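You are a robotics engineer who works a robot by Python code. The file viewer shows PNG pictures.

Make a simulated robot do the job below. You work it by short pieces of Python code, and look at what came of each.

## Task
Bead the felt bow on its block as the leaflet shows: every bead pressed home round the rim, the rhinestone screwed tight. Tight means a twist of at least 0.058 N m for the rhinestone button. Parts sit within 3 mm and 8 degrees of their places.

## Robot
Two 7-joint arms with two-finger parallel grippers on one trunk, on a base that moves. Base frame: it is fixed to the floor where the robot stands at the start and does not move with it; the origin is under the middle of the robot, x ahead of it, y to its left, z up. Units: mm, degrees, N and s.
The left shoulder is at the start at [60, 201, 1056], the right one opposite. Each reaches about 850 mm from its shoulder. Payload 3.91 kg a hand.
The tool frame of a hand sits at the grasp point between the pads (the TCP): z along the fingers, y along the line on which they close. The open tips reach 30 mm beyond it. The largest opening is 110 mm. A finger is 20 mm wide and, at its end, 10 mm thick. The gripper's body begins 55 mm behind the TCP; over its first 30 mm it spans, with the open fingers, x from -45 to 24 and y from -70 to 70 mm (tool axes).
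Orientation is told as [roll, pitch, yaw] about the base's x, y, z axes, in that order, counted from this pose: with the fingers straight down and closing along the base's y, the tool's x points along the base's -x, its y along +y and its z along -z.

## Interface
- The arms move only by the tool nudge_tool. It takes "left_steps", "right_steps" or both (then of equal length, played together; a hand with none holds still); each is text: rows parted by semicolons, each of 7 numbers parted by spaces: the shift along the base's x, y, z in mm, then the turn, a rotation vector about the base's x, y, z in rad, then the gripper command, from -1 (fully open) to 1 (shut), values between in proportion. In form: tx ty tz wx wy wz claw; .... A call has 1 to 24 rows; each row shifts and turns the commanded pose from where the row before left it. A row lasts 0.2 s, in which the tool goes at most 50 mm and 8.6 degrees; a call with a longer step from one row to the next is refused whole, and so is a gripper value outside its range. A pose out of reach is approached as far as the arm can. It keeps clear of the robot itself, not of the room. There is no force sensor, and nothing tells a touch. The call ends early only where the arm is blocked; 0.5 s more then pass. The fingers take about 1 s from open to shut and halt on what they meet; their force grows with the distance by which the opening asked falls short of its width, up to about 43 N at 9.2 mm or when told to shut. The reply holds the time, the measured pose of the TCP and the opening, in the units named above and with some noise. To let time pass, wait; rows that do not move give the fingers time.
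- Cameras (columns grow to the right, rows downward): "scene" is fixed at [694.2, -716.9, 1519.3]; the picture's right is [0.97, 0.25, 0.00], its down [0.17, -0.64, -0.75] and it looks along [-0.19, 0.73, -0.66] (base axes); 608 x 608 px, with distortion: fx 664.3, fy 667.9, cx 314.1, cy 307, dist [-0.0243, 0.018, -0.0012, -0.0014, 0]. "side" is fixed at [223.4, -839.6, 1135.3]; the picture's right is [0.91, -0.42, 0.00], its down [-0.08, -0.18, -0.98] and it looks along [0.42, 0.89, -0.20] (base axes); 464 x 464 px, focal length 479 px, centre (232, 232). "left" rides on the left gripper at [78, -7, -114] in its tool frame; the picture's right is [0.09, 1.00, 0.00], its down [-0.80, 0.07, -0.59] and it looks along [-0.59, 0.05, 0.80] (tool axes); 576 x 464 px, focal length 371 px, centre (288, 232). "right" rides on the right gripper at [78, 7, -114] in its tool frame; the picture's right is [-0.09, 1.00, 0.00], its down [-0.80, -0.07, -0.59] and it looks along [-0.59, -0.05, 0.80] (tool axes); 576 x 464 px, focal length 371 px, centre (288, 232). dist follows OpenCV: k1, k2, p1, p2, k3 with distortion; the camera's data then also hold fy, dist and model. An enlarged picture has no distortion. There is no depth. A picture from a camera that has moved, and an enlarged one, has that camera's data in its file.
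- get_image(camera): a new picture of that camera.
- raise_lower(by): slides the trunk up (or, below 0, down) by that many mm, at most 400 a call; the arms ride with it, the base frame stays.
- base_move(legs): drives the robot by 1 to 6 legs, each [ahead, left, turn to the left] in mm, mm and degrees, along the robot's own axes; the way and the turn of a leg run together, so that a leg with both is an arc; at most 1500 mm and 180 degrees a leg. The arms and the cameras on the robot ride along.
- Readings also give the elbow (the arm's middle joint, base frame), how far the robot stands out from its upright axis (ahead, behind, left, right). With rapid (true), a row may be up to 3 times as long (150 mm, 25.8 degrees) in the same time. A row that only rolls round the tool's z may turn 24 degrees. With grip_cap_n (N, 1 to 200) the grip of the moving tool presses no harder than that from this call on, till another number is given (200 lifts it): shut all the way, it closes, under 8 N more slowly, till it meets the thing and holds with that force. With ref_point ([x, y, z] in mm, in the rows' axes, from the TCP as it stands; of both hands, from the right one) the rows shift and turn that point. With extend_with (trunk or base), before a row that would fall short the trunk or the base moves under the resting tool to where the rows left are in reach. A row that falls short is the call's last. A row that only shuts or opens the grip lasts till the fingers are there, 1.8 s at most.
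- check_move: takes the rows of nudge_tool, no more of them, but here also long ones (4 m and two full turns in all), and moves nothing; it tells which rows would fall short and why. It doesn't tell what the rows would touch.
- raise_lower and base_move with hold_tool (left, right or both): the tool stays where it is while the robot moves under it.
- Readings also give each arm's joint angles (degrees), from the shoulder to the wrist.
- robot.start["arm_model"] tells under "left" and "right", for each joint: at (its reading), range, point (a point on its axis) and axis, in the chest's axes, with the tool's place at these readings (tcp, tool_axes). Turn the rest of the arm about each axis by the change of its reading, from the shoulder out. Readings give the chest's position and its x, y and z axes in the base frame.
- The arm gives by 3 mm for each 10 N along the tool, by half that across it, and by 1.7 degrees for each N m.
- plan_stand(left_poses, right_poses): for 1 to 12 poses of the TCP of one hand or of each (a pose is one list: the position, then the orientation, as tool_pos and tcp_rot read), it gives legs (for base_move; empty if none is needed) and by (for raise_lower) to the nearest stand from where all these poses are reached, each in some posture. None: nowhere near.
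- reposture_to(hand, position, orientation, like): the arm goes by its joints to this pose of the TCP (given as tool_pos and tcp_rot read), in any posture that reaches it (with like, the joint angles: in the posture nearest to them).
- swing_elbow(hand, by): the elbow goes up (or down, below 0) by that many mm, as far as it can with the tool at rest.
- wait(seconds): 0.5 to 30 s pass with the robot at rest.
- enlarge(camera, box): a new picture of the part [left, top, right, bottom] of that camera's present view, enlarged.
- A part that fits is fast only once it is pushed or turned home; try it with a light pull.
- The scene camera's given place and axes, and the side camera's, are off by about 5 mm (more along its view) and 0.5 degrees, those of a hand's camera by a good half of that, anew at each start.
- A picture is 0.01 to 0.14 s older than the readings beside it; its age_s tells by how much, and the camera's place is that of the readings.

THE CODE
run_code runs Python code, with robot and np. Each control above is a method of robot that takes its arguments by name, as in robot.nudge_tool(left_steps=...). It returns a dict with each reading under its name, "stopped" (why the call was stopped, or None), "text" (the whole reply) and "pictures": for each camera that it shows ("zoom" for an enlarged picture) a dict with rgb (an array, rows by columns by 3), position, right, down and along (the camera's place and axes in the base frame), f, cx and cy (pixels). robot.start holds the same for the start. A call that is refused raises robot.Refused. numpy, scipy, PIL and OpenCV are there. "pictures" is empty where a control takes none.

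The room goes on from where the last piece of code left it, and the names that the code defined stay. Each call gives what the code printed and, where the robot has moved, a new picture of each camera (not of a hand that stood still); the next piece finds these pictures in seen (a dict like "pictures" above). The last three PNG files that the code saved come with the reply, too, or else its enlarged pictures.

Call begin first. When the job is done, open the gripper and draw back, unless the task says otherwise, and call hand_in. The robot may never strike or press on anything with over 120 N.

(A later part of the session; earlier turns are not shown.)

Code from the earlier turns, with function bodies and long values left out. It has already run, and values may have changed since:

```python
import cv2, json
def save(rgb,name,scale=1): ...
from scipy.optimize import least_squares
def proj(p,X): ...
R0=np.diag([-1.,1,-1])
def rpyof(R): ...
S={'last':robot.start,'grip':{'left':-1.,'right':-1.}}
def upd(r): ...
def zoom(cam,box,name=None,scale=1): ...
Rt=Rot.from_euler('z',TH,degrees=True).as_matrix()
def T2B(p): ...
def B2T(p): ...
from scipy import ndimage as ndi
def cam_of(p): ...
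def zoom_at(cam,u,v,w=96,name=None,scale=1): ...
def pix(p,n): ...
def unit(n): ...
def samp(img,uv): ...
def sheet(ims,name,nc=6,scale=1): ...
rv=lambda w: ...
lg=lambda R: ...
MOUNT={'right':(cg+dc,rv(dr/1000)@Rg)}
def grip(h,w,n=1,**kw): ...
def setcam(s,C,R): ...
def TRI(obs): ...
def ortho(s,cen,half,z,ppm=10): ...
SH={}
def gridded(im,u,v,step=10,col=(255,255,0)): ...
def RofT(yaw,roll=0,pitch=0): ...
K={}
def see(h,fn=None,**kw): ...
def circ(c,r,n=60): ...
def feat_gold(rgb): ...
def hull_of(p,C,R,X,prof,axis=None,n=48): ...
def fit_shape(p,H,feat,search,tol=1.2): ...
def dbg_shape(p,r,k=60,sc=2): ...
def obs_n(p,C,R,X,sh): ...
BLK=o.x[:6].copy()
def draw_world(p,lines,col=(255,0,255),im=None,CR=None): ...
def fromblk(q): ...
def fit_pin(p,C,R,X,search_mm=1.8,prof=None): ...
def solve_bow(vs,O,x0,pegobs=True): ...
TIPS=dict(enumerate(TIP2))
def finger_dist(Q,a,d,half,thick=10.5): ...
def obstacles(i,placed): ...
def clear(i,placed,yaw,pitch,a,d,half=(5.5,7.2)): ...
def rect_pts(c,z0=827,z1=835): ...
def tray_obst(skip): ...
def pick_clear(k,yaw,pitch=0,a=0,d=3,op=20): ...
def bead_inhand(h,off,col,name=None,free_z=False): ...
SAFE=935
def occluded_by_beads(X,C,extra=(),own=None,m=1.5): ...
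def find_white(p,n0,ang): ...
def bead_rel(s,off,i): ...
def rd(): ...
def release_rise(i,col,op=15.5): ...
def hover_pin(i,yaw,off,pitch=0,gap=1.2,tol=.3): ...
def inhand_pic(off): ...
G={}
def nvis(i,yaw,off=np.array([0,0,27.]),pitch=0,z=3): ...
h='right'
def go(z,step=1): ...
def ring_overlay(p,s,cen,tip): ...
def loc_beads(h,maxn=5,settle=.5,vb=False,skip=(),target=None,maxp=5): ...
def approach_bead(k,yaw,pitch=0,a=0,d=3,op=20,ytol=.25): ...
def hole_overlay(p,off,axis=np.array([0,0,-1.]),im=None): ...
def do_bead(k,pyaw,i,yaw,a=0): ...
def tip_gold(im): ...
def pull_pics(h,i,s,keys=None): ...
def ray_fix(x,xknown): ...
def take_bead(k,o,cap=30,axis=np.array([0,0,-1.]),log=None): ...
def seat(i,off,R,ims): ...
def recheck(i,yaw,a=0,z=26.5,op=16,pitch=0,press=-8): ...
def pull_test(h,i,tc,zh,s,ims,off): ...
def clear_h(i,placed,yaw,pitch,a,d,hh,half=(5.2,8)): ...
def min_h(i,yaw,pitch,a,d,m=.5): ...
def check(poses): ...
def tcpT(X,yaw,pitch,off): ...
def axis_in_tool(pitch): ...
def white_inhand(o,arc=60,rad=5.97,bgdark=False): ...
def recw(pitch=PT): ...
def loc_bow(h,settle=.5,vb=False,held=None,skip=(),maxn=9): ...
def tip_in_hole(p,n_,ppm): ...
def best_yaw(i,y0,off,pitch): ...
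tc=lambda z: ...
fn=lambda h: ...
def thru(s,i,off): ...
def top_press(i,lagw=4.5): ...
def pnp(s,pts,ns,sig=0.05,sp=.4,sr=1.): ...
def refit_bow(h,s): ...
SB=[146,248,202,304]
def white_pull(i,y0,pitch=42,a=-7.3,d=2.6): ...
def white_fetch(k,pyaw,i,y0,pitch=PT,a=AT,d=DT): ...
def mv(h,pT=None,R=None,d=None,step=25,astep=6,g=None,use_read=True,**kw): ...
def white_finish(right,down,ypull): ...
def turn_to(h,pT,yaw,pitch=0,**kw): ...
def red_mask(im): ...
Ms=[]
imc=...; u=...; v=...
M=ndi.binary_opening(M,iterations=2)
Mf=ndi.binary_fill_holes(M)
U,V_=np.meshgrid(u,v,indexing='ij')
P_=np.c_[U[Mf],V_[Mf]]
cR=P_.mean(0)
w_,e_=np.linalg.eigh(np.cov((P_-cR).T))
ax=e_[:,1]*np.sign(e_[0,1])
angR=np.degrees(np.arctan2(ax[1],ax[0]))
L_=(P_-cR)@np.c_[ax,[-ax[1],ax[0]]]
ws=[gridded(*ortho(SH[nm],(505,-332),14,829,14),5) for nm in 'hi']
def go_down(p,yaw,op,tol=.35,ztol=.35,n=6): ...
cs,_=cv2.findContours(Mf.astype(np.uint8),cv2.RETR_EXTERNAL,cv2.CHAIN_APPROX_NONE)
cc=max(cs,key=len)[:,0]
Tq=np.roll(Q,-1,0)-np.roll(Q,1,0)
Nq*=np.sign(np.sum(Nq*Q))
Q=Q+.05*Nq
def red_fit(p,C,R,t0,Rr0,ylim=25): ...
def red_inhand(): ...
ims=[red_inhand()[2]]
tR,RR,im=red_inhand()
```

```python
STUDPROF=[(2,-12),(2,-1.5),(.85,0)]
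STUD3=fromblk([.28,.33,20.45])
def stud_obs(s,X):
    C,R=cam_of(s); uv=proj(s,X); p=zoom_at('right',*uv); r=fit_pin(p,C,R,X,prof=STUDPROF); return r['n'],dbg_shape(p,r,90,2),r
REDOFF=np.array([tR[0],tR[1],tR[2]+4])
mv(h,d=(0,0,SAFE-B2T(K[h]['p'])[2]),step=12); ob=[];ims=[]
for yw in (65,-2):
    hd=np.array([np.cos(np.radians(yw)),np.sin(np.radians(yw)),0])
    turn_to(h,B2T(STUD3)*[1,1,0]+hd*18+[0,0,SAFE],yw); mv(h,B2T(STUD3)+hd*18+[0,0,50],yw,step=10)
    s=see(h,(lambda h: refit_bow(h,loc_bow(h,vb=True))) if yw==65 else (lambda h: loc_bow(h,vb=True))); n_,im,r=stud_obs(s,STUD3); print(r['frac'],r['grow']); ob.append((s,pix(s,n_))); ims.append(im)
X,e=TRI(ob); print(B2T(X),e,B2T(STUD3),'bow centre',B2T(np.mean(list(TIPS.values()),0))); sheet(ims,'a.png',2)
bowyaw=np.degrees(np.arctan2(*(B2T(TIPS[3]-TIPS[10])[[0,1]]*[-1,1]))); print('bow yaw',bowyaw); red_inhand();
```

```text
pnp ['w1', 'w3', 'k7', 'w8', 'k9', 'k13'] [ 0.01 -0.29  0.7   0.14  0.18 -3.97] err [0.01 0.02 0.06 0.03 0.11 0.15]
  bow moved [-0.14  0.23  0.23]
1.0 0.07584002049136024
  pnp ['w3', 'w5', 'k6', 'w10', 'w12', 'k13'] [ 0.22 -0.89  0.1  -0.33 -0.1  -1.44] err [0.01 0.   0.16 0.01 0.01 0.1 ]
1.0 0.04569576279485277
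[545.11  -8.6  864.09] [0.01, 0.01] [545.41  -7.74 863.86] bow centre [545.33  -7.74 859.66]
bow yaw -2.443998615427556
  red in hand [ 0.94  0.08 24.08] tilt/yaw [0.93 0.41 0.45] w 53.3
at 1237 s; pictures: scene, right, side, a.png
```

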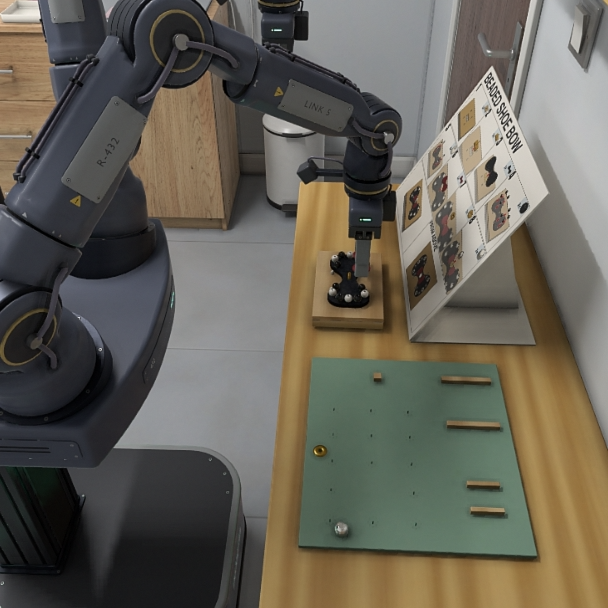

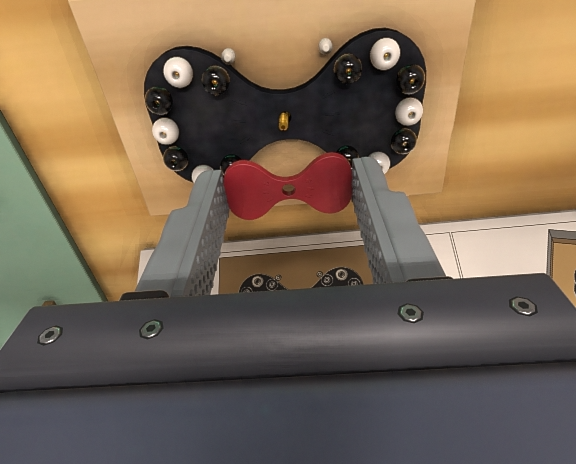

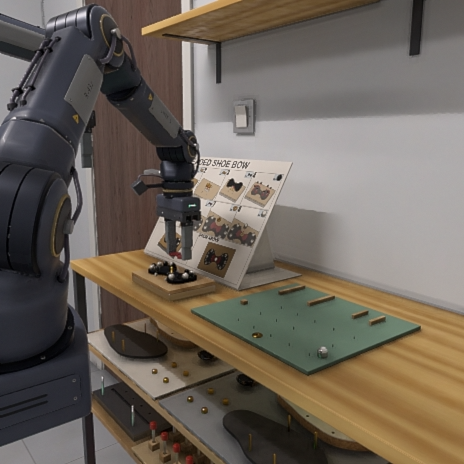

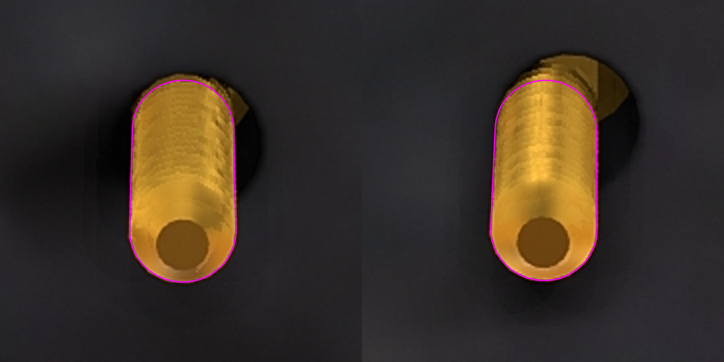

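```python
STUD3=X.copy()
def hover_stud(off,yaw,gap=1.2,tol=.35,pitch=0):
    h='right'; R=RofT(yaw,0,pitch); tc=lambda z: B2T(STUD3)+[0,0,z]-Rt.T@R@off; rel_=lambda s: B2T(s['t']+s['Rw']@off-STUD3)
    mv(h,tc(8),R,step=6); s=see(h,loc_bow); print('  ',rel_(s),s['used'])
    for n_ in range(6):
        mv(h,tc(gap),R,step=3); s=see(h,loc_bow); e=rel_(s); print('  ',e,s['used'],'cmd',B2T(K[h]['p'])-tc(0))
        if np.hypot(*e[:2])<tol+.05*n_ and np.hypot(*(B2T(K[h]['p'])-tc(0))[:2])<.25: break
        mv(h,tc(gap+2),R,step=3); s=see(h,loc_bow)
    return R,tc,rel_
R,tc,rel_=hover_stud(REDOFF,BLK[3]-.3); ims=[]
for z in (-2.5,-6,-10,-12.3,-13.8):
    mv(h,tc(z),R,step=1); s=loc_bow(h); e=rel_(s); print(z,e,'lag',round(e[2]-z,2)); ims.append(zoom_at(h,288,185,160)['rgb'][90:370,40:540])
    if e[2]-z>1.1: break
sheet(ims,'a.png',3,.9); zoom('side',SB,'c.png',1.5);
```

```text
[-0.25 -0.21  8.41] ['w3', 'w5', 'w10', 'w12']
   [-0.31 -0.34  1.2 ] ['w3', 'w5', 'w10', 'w12'] cmd [-0.1  -0.16  1.2 ]
   [0.4  0.18 1.31] ['w3', 'w5', 'w10', 'w12'] cmd [0.11 0.02 1.22]
   [-0.08 -0.24  1.24] ['w3', 'w5', 'w10', 'w12'] cmd [-0.01 -0.06  1.21]
-2.5 [ 0.62  0.26 -2.51] lag -0.01
-6 [ 0.42 -0.07 -5.36] lag 0.64
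-10 [  0.06   0.29 -10.58] lag -0.58
-12.3 [  0.11   0.19 -11.91] lag 0.39
-13.8 [  0.11   0.19 -11.91] lag 1.89
at 1252 s; pictures: scene, right, side, a.png, c.png
```

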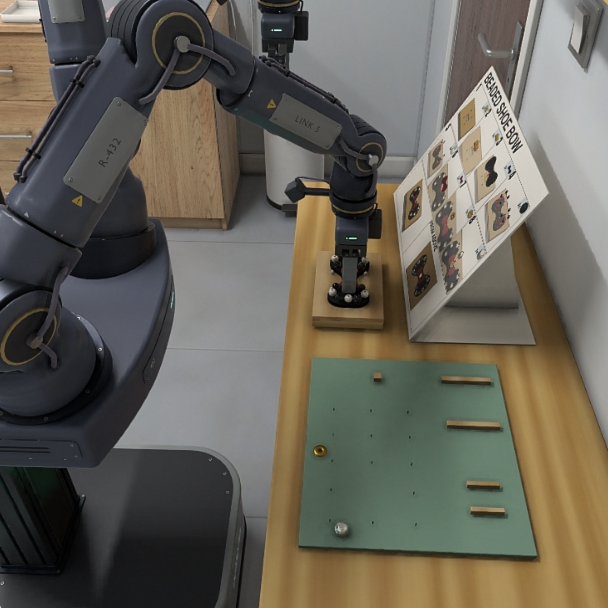

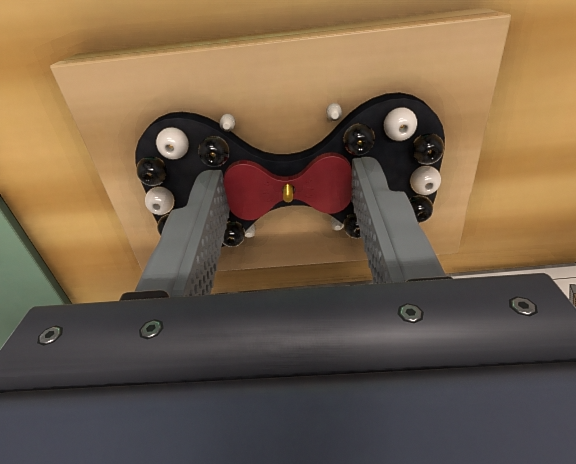

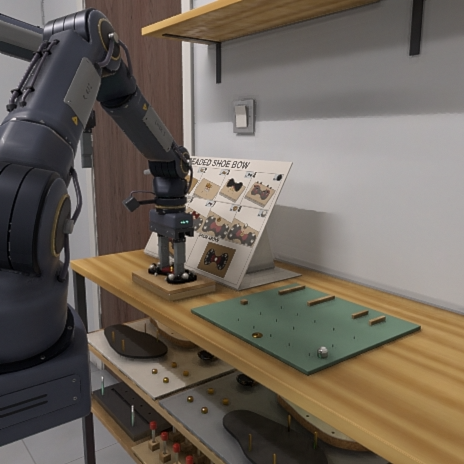

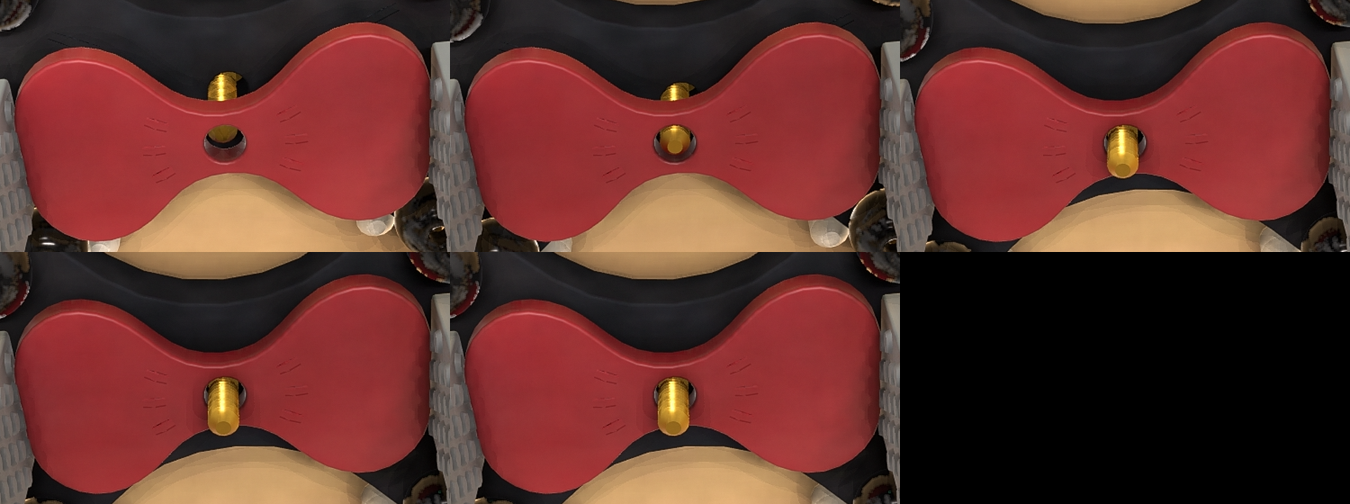

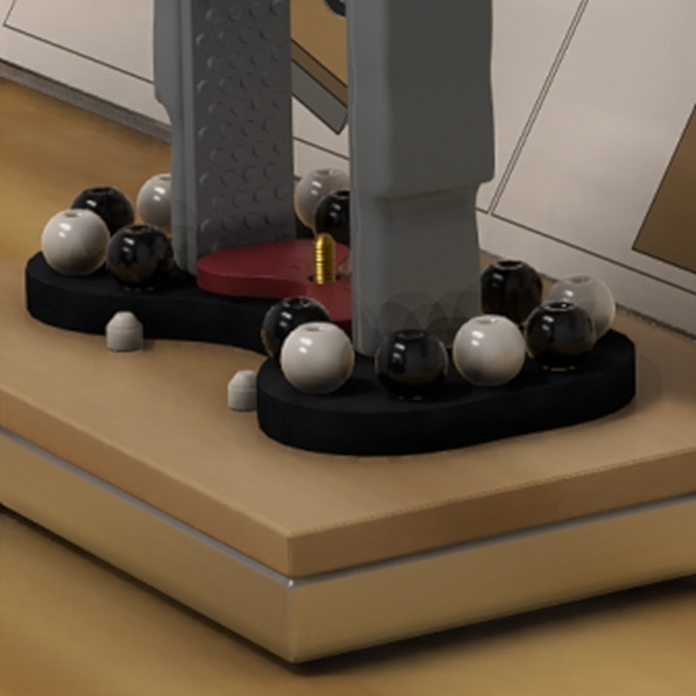

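```python
mv(h,tc(-11.3),R,step=1); grip(h,61,2); upd(robot.wait(seconds=.5)); mv(h,d=(0,0,14),step=4); mv(h,d=(0,0,22),step=10)
def red_mask2(p):
    a=p['rgb'].astype(float); return ndi.gaussian_filter((a[...,0]-a[...,1])/(a[...,0]+a[...,1]+5),.8),ndi.gaussian_filter((a[...,1]-a[...,2])/(a[...,0]+5),.8)
def red_pose(s,name=None):
    """heading and centre of the red bow from a top view of its two lobes"""
    C,R=cam_of(s); uv=proj(s,STUD3-[0,0,8]); p=zoom_at('right',*uv,160); q=dict(p); setcam(q,C,R)
    im,u,v=ortho(q,B2T(STUD3),32,854,10); a=im.astype(float); m=ndi.binary_opening((a[...,0]>1.7*a[...,1])&(a[...,1]-a[...,2]<.12*a[...,0])&(a[...,0]>40),iterations=2)
    U,V_=np.meshgrid(u,v,indexing='ij'); cs_=B2T(STUD3); far=np.hypot(U-cs_[0],V_-cs_[1])>12; c=[np.array([U[m&far&k].mean(),V_[m&far&k].mean()]) for k in (V_>cs_[1],V_<cs_[1])]
    d=c[0]-c[1]; ang=np.degrees(np.arctan2(-d[0],d[1])); print('  red heading',round(ang,2),'(block',round(BLK[3],2),') centre off stud',(c[0]+c[1])/2-cs_[:2],[int((m&far&k).sum()) for k in (V_>cs_[1],V_<cs_[1])])
    if name: save(im,name)
    return ang
s=see(h,loc_bow); red_pose(s,'b.png')
s=go_down([505.35,-332.0,857.6],0,25,tol=.35,ztol=.3)
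p=zoom_at('right',288,185,96); save(draw_world(p,[circ([505.35,-332,829],9),circ([505.35,-332,830.5],2.5)],CR=cam_of(s)),'a.png',1.5); zoom('side',[238,318,278,352],'c.png',1.5);
```

```text
red heading -2.26 (block -1.71 ) centre off stud [-0.52 -0.14] [43908, 45035]
  hover err [-0.02 -0.01  0.19] [3, 0, 4]
  err [0.59 0.72 0.14] [3, 0, 4] 0.03 [-0.03  0.07  0.08]
  err [0.34 0.32 0.13] [3, 0, 4] 0.04 [-0.02  0.12  0.09]
  err [-0.65 -0.08  0.16] [3, 0, 4] 0.04 [-0.02 -0.38 -0.42]
  err [0.21 0.64 0.25] [3, 0, 4] 0.02 [-0.09  0.24  0.1 ]
  err [-0.33  0.29  0.21] [3, 0, 4] 0.01 [-0.07 -0.15  0.12]
at 1274 s; pictures: scene, right, side, b.png, a.png, c.png
```

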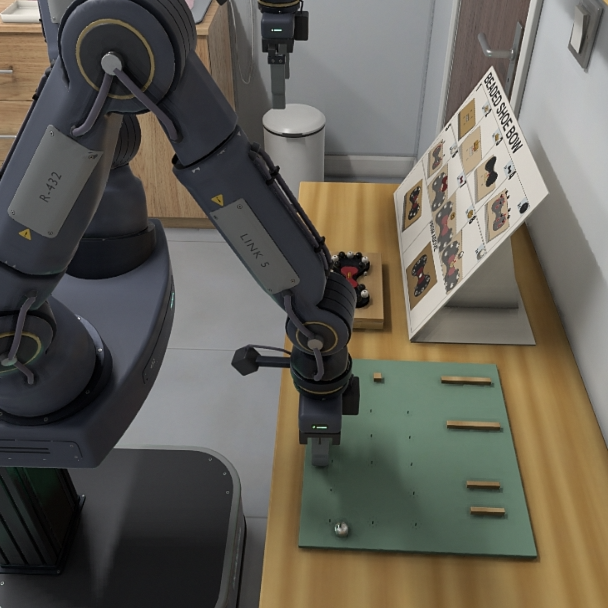

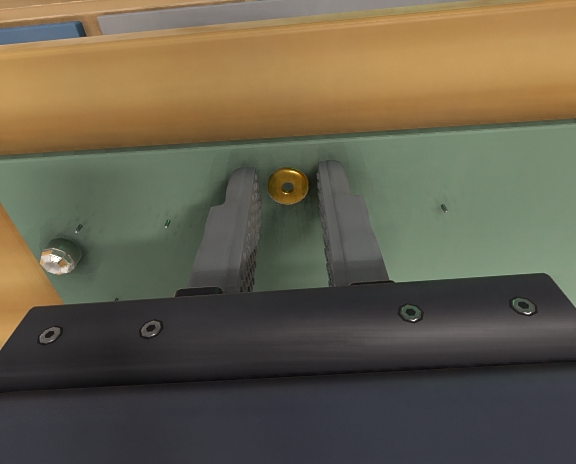

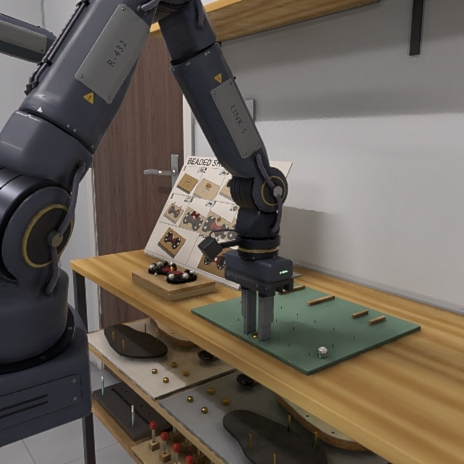

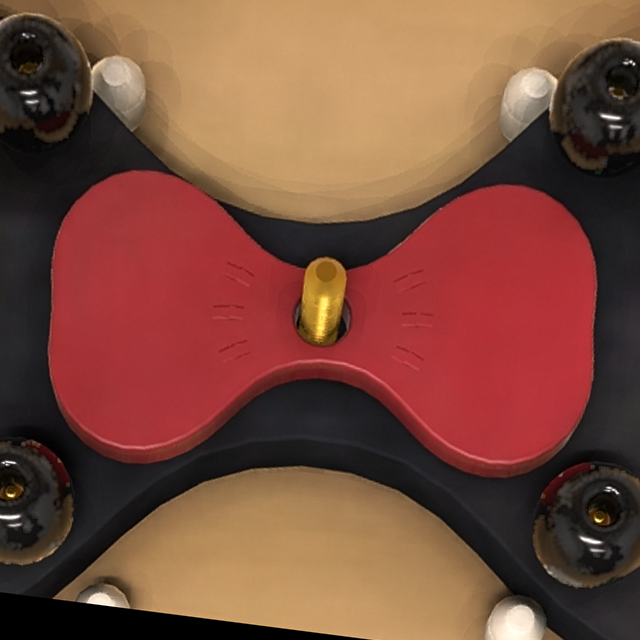

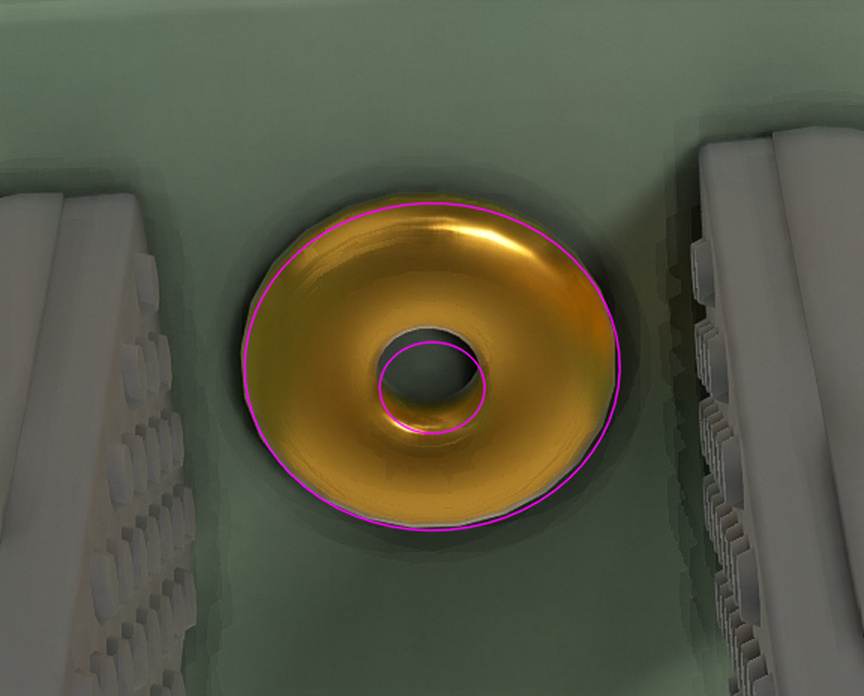

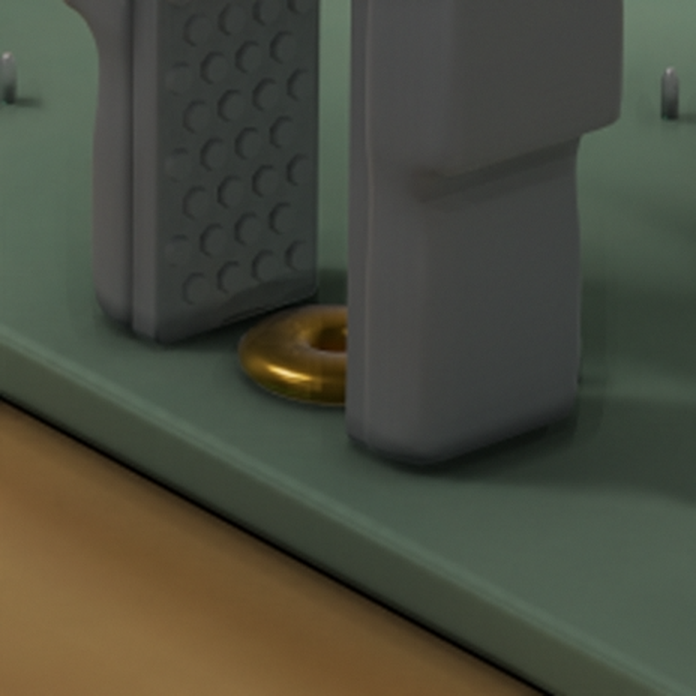

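```python
WPROF=[(8.2,0),(8.95,.8),(8.95,1.7),(8,2.7)]
def washer_inhand(o):
    c,Rm=MOUNT[h]; p=zoom_at(h,288,185,96); H=hull_of(p,c,Rm,o,WPROF,axis=R0)
    r=fit_shape(p,H,feat_gold,22); Xc=Rm.T@(o-c); d=Rm@unit(Xc[:2]/Xc[2]+r['sh']/p['f']); x=c+d*(o[2]-c[2])/d[2]
    im=p['rgb'].copy(); cv2.polylines(im,[np.round(r['H']*16).astype(np.int32)],True,(0,255,255),1,cv2.LINE_AA,4); print('  washer bottom centre',x,'grow',round(r['grow'],2),r['frac'],'w',S['last']['right_width']); return x,im[70:400,110:470]
ow=np.array([0,0,s['t'][2]-827]); x,im=washer_inhand(ow); ims=[im]
grip(h,0,1,grip_cap_n=5); upd(robot.wait(seconds=.5)); grip(h,0,2,grip_cap_n=12); upd(robot.wait(seconds=.5)); x,im=washer_inhand(ow); ims.append(im)
mv(h,d=(0,0,4),step=2); upd(robot.wait(seconds=.5)); WOFF,im=washer_inhand(ow); ims.append(im); sheet(ims,'a.png',3,1.3); zoom('side',[238,318,278,352],'c.png',1.5);
```

```text
washer bottom centre [-0.19 -0.43 30.81] grow -1.66 0.9125 w 24.9
  washer bottom centre [-0.23 -0.06 30.81] grow -0.69 0.725 w 17.0
  washer bottom centre [-0.23 -0.04 30.81] grow -0.71 0.7875 w 17.0
at 1279 s; pictures: scene, right, side, a.png, c.png
```

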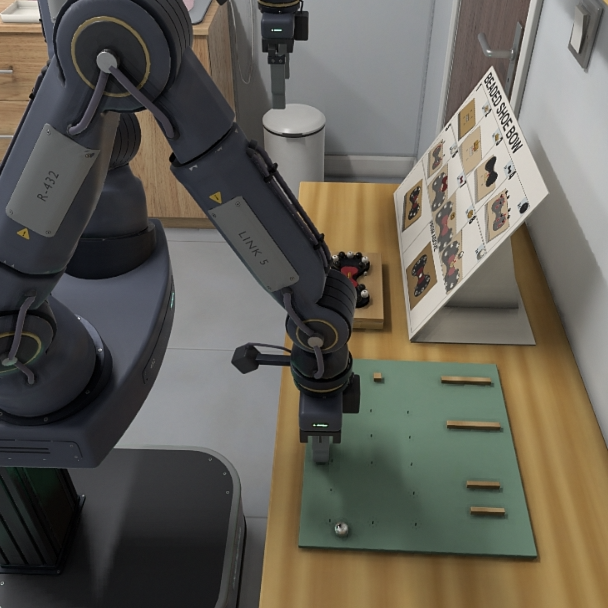

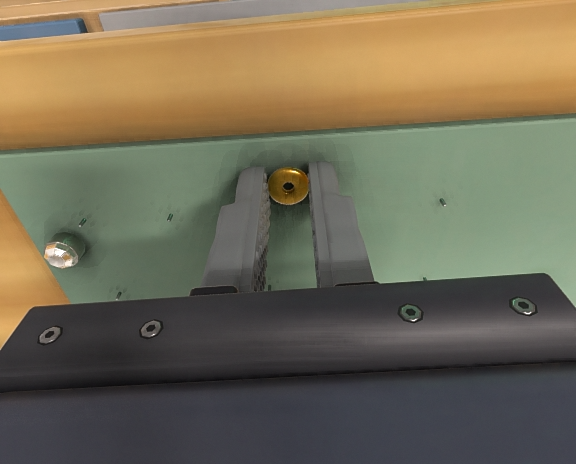

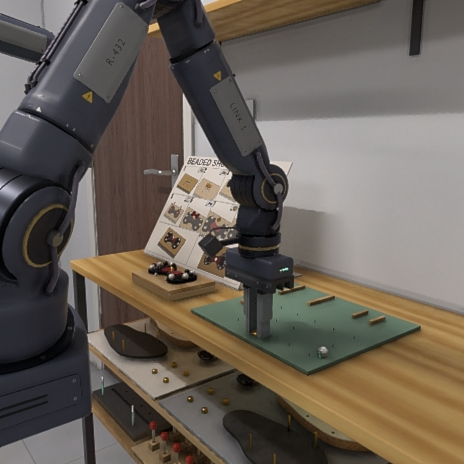

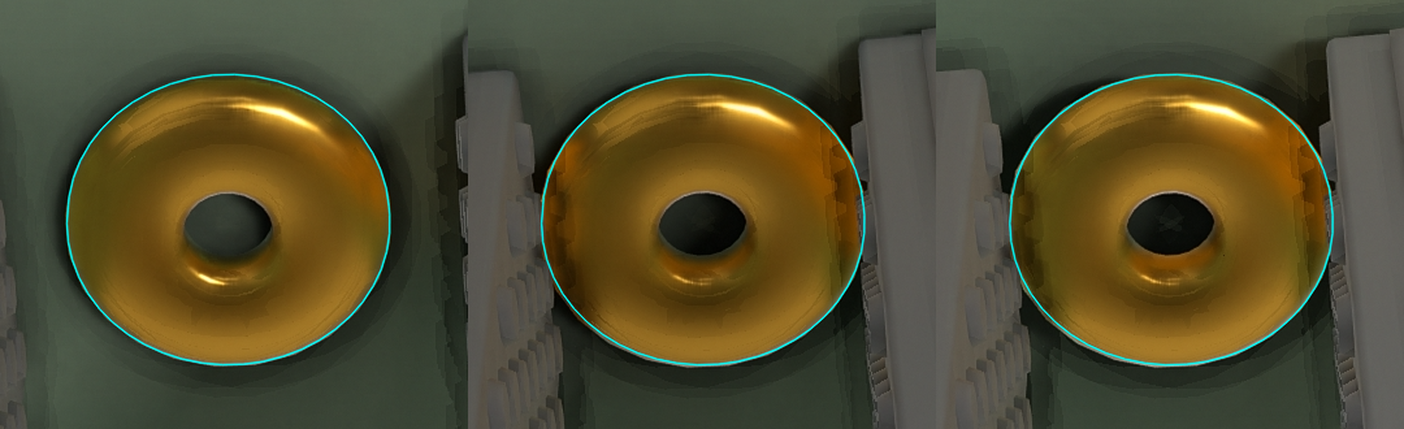

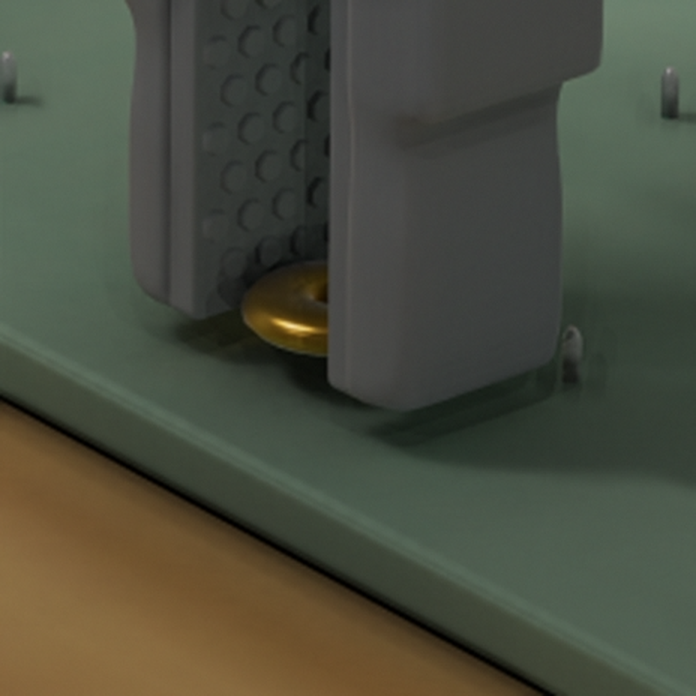

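```python
def find_stud(yw,pitch=0,back=20,z=50):
    global STUD3
    hd=np.array([np.cos(np.radians(yw)),np.sin(np.radians(yw)),0])
    if B2T(K[h]['p'])[2]<SAFE-1: mv(h,d=(0,0,SAFE-B2T(K[h]['p'])[2]),step=12)
    turn_to(h,B2T(STUD3)*[1,1,0]+hd*back+[0,0,SAFE],yw); mv(h,B2T(STUD3)+hd*back+[0,0,z],yw,step=10)
    s=see(h,lambda h: refit_bow(h,loc_bow(h,vb=True))); C,R=cam_of(s); uv=proj(s,STUD3); p=zoom_at('right',*uv)
    q=dict(p); a=p['rgb'].astype(np.float32); ppm=p['f']/((STUD3-C)@R[:,2])
    r=fit_shape(p,hull_of(p,C,R,STUD3,[(2,-7.5),(2,-1.5),(.85,0)]),lambda a:(a[...,1].astype(np.float32)-a[...,2])/(a.astype(np.float32).sum(-1)/3+20),20)
    n_=obs_n(p,C,R,STUD3,r['sh']); d=R@unit(n_); X=C+d*(STUD3[2]-C[2])/d[2]; print('  stud',B2T(X),'moved',B2T(X-STUD3),r['frac']); 
    if r['frac']>.6: STUD3=X
    return dbg_shape(p,r,90,2)
im=find_stud(88); save(im,'b.png')
R,tc,rel_=hover_stud(WOFF,88,tol=.3); ims=[]
for z in (-2,-5,-7.8):
    mv(h,tc(z),R,step=1); s=loc_bow(h); e=rel_(s); print(z,e,'lag',round(e[2]-z,2)); ims.append(zoom_at(h,288,185,96)['rgb'][40:400,80:500])
    if e[2]-z>1.1: break
sheet(ims,'a.png',3,1.1); zoom('side',SB,'c.png',1.5);
```

```text
pnp ['w3', 'k7', 'k13'] [ 0.23  0.22  0.01  0.04 -0.14  3.11] err [0.01 0.16 0.08]
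  bow moved [-0.07 -0.13 -0.25]
  stud [545.15  -8.7  864.09] moved [ 0.03 -0.1   0.  ] 0.7
   [-0.37 -0.46  7.83] ['w8', 'k9', 'w10', 'k11', 'w12', 'k13']
   [-0.6  -0.71  1.22] ['w8', 'k9', 'w10', 'k11', 'w12', 'k13'] cmd [-0.23 -0.23  1.21]
   [ 0.3  -0.25  1.42] ['w8', 'k9', 'w10', 'k11', 'w12'] cmd [ 0.07 -0.11  1.25]
   [-0.12 -0.8   1.18] ['w8', 'k9', 'w10', 'k11', 'w12', 'k13'] cmd [-0.01 -0.19  1.2 ]
   [-0.28 -0.09  1.56] ['w8', 'k9', 'w10', 'k11', 'w12', 'k13'] cmd [-0.04  0.01  1.27]
-2 [-0.12 -0.39 -1.35] lag 0.65
-5 [-0.12 -0.22 -4.49] lag 0.51
-7.8 [ 0.41  0.03 -7.6 ] lag 0.2
at 1299 s; pictures: scene, right, side, b.png, a.png, c.png
```

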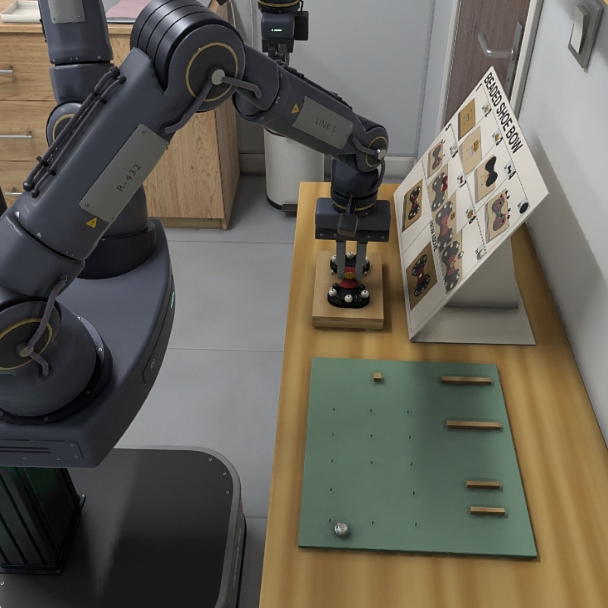

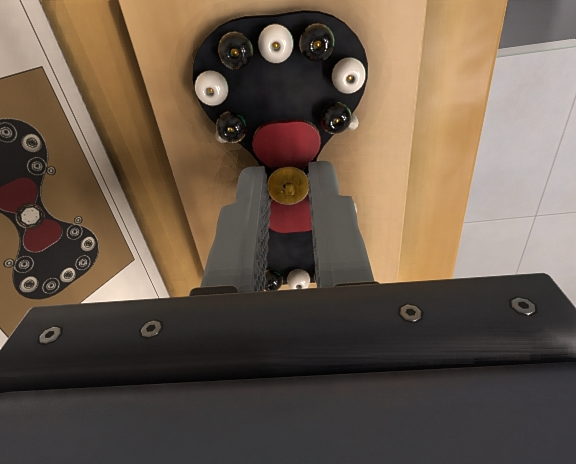

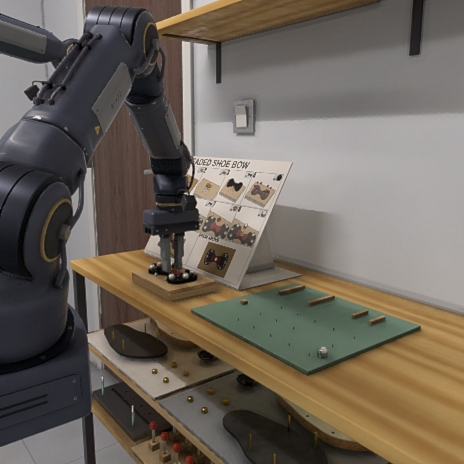

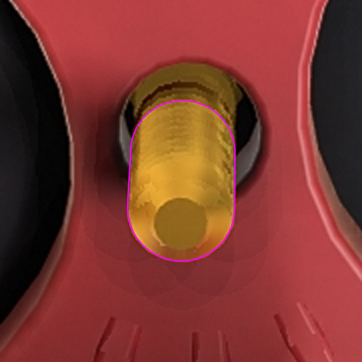

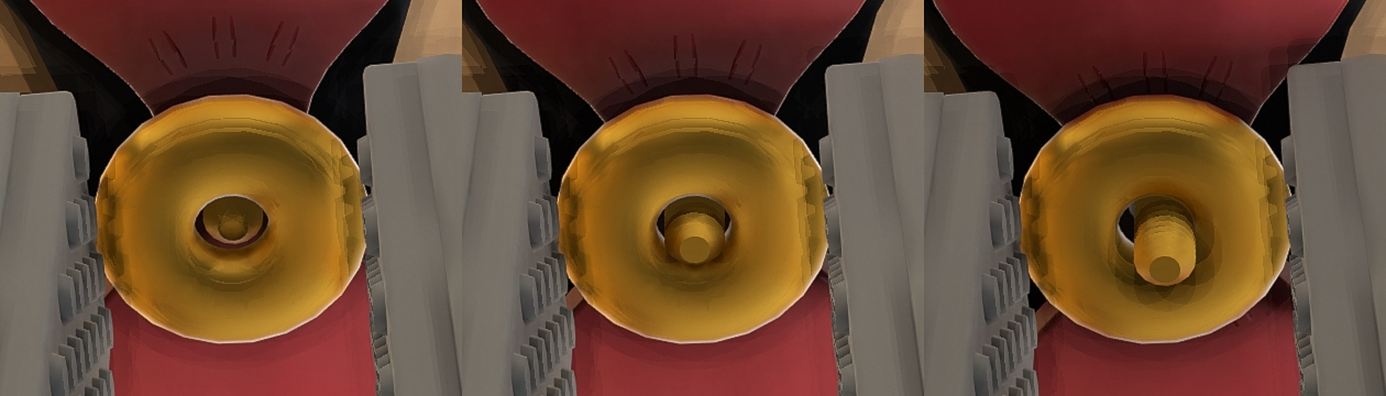

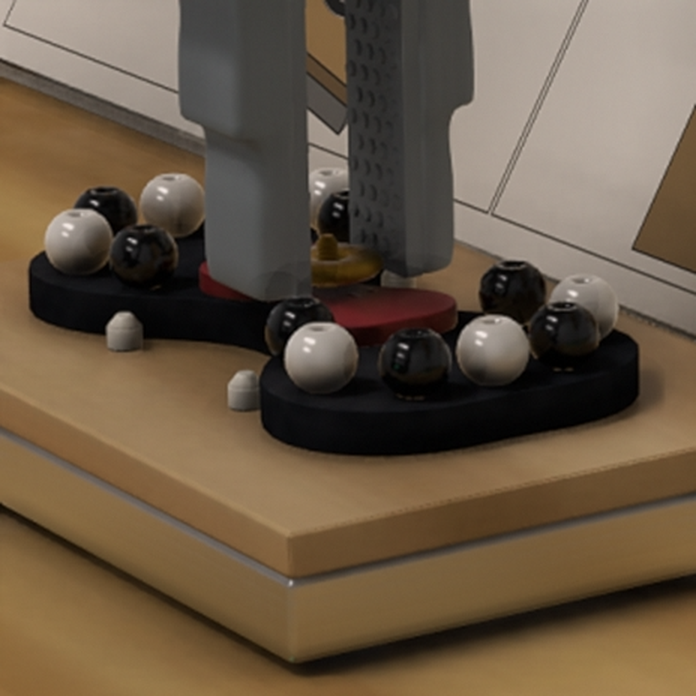

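```python
grip(h,24,2); upd(robot.wait(seconds=.5)); mv(h,d=(0,0,14),step=4); mv(h,d=(0,0,22),step=10)
zoom('side',SB,'c.png',1.5)
mv(h,d=(0,0,SAFE-B2T(K[h]['p'])[2]),step=12); SV=[]
for yw in (88,0):
    hd=np.array([np.cos(np.radians(yw)),np.sin(np.radians(yw)),0]); P0=np.array([531,-445.5,0])
    turn_to(h,P0-hd*15+[0,0,SAFE],yw,g=1-2*70/110); mv(h,P0-hd*15+[0,0,885],yw,step=10); s=see(h,maxp=7,vb=True)
    p=zoom_at(h,*proj(s,T2B(P0+[0,0,833]))); setcam(p,*cam_of(s)); SV.append(p)
sheet([draw_world(p,[circ([531,-445.5,827],7.5),circ([531,-445.5,835],7.5),circ([531,-445.5,840.5],3.8)])[70:400,120:460] for p in SV],'a.png',2,2)
```

```text
pnp [4, 8] [ 0.1   0.01  0.27  0.12  0.16 -0.61] err [0.03 0.03]
  pnp [4, 2, 8, 6] [-0.87  0.6  -0.45  1.23  1.56 -0.66] err [0.01 0.01 0.03 0.01]
at 1315 s; pictures: scene, right, side, c.png, a.png
```

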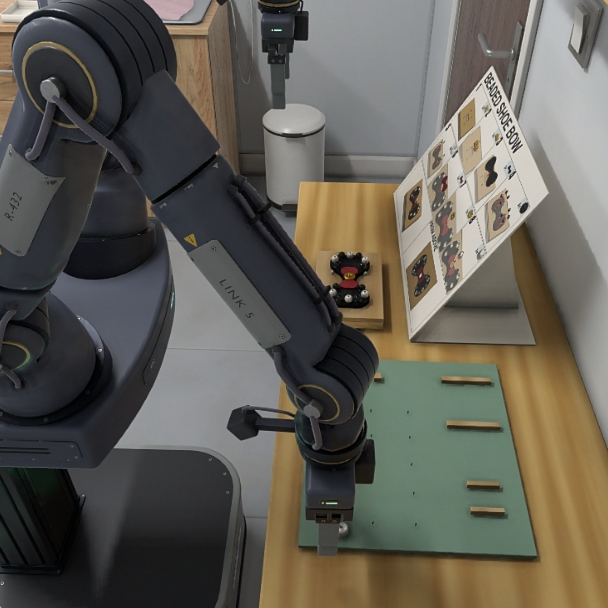

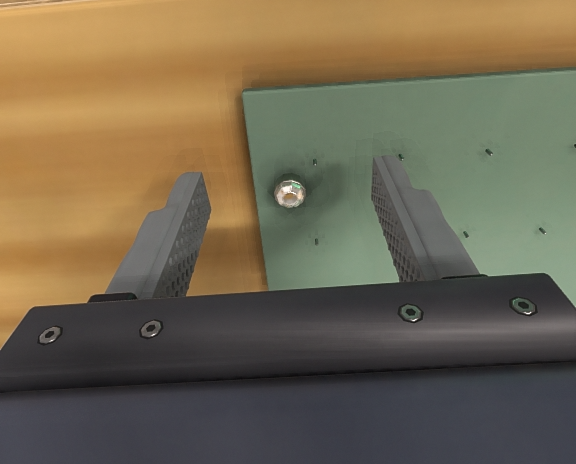

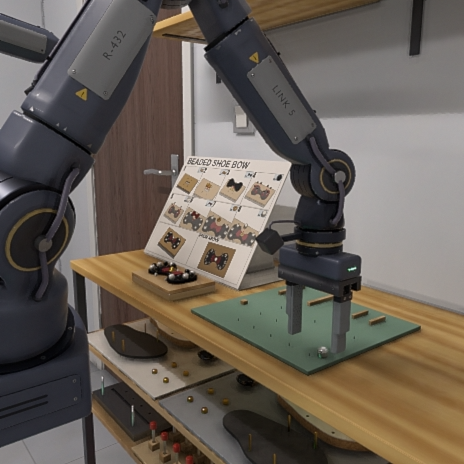

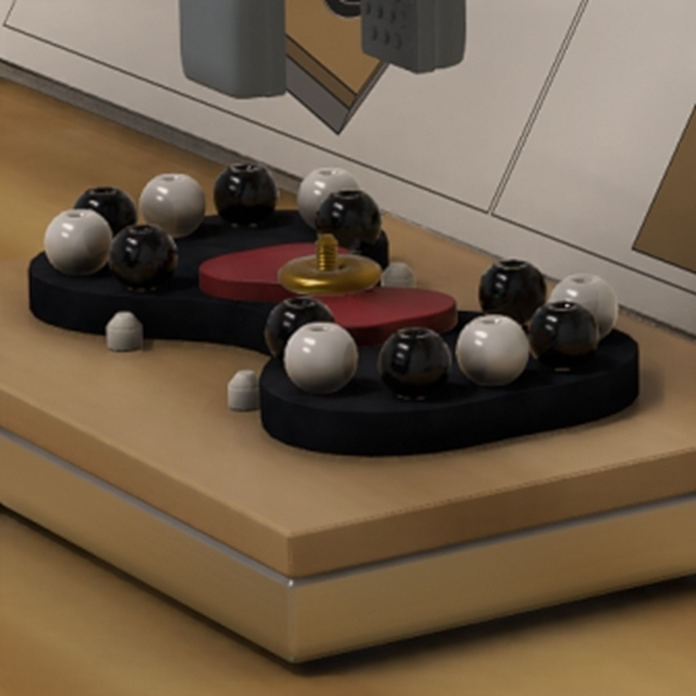

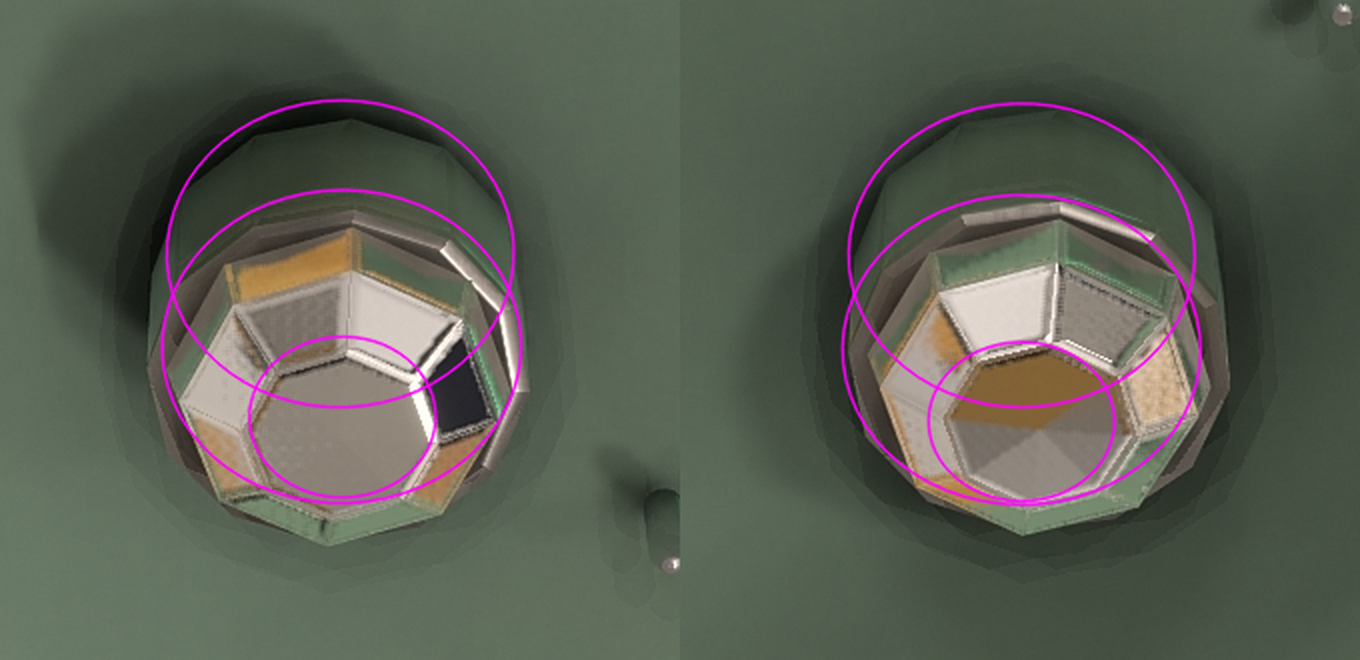

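```python
import inspect
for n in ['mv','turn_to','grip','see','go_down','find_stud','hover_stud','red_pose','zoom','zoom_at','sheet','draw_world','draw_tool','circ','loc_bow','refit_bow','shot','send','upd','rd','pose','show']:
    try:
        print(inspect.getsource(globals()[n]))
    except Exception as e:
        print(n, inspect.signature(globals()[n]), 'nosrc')
print(G, K['right'])
p=robot.get_image(camera='right')['pictures']['right']
save(p['rgb'],'a.png') if False else None
from PIL import Image
Image.fromarray(p['rgb']).save('a.png')
```

```text
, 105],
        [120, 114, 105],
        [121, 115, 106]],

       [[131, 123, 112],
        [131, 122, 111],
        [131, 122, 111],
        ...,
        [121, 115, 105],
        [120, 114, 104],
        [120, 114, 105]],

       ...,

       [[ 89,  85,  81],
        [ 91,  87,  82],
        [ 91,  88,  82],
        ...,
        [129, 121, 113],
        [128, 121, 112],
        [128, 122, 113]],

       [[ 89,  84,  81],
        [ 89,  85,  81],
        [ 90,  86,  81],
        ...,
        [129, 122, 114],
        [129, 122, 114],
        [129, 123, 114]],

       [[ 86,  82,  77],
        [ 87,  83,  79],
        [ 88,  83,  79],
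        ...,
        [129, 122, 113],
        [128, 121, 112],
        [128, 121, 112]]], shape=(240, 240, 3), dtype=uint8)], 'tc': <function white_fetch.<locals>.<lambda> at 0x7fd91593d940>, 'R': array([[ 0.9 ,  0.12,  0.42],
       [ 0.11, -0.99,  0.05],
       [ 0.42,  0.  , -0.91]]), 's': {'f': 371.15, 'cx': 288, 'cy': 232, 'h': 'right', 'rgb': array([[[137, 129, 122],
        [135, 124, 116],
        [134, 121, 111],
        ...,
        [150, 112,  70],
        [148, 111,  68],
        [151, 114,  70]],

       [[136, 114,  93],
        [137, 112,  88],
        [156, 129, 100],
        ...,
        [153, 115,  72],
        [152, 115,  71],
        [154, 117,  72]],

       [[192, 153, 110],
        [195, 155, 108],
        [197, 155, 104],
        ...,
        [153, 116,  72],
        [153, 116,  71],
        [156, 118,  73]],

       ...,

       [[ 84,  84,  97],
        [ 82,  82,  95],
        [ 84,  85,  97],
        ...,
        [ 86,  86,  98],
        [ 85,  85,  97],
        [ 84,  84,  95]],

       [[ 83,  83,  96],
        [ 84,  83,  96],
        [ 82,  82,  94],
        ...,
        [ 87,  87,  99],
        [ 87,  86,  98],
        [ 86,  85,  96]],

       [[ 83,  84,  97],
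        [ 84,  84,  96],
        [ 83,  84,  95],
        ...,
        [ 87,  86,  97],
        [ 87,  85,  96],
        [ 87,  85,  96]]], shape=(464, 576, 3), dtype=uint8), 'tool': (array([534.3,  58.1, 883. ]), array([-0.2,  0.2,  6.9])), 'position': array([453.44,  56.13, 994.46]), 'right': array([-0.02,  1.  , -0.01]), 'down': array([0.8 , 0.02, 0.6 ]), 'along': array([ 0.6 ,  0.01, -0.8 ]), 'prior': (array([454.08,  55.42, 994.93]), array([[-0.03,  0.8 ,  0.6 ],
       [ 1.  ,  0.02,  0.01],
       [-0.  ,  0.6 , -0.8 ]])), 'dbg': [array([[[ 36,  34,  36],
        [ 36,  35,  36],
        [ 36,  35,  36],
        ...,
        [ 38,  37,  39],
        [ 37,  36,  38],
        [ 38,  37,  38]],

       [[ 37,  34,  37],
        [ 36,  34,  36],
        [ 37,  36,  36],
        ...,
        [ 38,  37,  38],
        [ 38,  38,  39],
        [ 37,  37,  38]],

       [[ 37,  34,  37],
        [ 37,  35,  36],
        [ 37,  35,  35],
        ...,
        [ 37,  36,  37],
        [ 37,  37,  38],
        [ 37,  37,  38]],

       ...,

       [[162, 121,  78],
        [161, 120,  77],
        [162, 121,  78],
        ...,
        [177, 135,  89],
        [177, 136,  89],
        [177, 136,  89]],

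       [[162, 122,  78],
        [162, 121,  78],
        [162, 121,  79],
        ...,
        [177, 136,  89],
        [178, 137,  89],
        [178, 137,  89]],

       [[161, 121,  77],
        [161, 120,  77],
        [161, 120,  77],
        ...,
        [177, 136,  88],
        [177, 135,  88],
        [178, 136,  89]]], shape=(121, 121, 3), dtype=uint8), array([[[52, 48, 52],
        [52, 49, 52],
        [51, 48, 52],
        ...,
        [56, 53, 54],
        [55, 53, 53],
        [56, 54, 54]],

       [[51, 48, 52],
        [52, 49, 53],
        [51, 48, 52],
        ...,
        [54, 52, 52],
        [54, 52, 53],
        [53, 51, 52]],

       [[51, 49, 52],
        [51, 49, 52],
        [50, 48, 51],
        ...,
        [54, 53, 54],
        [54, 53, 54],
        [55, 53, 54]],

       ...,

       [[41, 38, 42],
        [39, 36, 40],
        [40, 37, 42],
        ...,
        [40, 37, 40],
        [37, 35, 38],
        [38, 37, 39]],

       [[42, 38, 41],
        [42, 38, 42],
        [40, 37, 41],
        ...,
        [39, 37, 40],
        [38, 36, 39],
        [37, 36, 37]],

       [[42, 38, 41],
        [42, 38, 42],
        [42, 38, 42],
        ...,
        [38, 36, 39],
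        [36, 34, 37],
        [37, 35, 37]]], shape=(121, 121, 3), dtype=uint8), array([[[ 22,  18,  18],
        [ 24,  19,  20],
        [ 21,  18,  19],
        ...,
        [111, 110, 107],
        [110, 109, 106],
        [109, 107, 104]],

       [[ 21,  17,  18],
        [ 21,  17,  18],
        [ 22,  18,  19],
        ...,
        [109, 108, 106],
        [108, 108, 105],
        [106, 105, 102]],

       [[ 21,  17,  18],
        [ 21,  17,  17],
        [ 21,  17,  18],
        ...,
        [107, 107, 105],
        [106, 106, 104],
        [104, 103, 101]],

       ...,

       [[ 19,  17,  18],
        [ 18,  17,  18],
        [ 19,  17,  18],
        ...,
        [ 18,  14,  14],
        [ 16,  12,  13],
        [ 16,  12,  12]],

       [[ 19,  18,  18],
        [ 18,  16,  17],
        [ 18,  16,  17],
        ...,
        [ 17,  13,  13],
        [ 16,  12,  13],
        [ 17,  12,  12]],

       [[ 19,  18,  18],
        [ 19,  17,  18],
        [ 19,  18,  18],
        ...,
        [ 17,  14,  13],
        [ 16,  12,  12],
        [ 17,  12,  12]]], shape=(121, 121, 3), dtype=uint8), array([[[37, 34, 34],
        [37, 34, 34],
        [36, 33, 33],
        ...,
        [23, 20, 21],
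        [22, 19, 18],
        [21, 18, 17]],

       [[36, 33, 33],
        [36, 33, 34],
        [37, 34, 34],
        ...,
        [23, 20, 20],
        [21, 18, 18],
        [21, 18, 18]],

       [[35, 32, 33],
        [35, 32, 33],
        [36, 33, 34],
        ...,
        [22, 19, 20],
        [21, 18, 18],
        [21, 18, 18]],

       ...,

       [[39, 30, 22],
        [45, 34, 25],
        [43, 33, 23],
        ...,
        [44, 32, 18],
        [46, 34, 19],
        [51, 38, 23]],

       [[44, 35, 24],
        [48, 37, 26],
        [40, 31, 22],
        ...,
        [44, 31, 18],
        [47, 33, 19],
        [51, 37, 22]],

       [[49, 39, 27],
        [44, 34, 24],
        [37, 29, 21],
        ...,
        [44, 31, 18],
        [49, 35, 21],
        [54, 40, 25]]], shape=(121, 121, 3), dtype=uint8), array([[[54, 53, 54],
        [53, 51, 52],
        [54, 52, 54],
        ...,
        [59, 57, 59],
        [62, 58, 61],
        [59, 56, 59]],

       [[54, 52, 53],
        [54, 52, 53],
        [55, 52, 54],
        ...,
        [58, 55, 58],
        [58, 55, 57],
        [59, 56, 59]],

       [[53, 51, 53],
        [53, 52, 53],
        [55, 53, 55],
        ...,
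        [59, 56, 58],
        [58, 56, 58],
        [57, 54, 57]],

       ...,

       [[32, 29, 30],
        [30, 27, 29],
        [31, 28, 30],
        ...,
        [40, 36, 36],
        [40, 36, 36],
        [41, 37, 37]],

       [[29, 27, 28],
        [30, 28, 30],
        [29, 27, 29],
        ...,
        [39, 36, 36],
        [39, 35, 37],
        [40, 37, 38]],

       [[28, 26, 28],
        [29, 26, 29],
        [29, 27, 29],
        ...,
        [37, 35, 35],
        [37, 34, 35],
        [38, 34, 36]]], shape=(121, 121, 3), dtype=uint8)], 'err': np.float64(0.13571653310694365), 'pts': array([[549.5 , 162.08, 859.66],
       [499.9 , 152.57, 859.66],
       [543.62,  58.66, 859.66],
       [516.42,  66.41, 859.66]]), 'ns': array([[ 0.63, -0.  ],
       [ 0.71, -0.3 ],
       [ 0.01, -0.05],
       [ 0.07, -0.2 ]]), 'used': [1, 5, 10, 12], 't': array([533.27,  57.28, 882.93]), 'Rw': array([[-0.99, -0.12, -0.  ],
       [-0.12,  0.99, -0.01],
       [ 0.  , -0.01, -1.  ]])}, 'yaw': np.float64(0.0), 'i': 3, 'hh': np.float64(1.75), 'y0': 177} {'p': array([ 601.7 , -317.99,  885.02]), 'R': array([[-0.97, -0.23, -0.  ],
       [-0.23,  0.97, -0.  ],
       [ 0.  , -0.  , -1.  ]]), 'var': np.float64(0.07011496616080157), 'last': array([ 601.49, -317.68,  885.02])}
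at 1315 s; pictures: a.png
```

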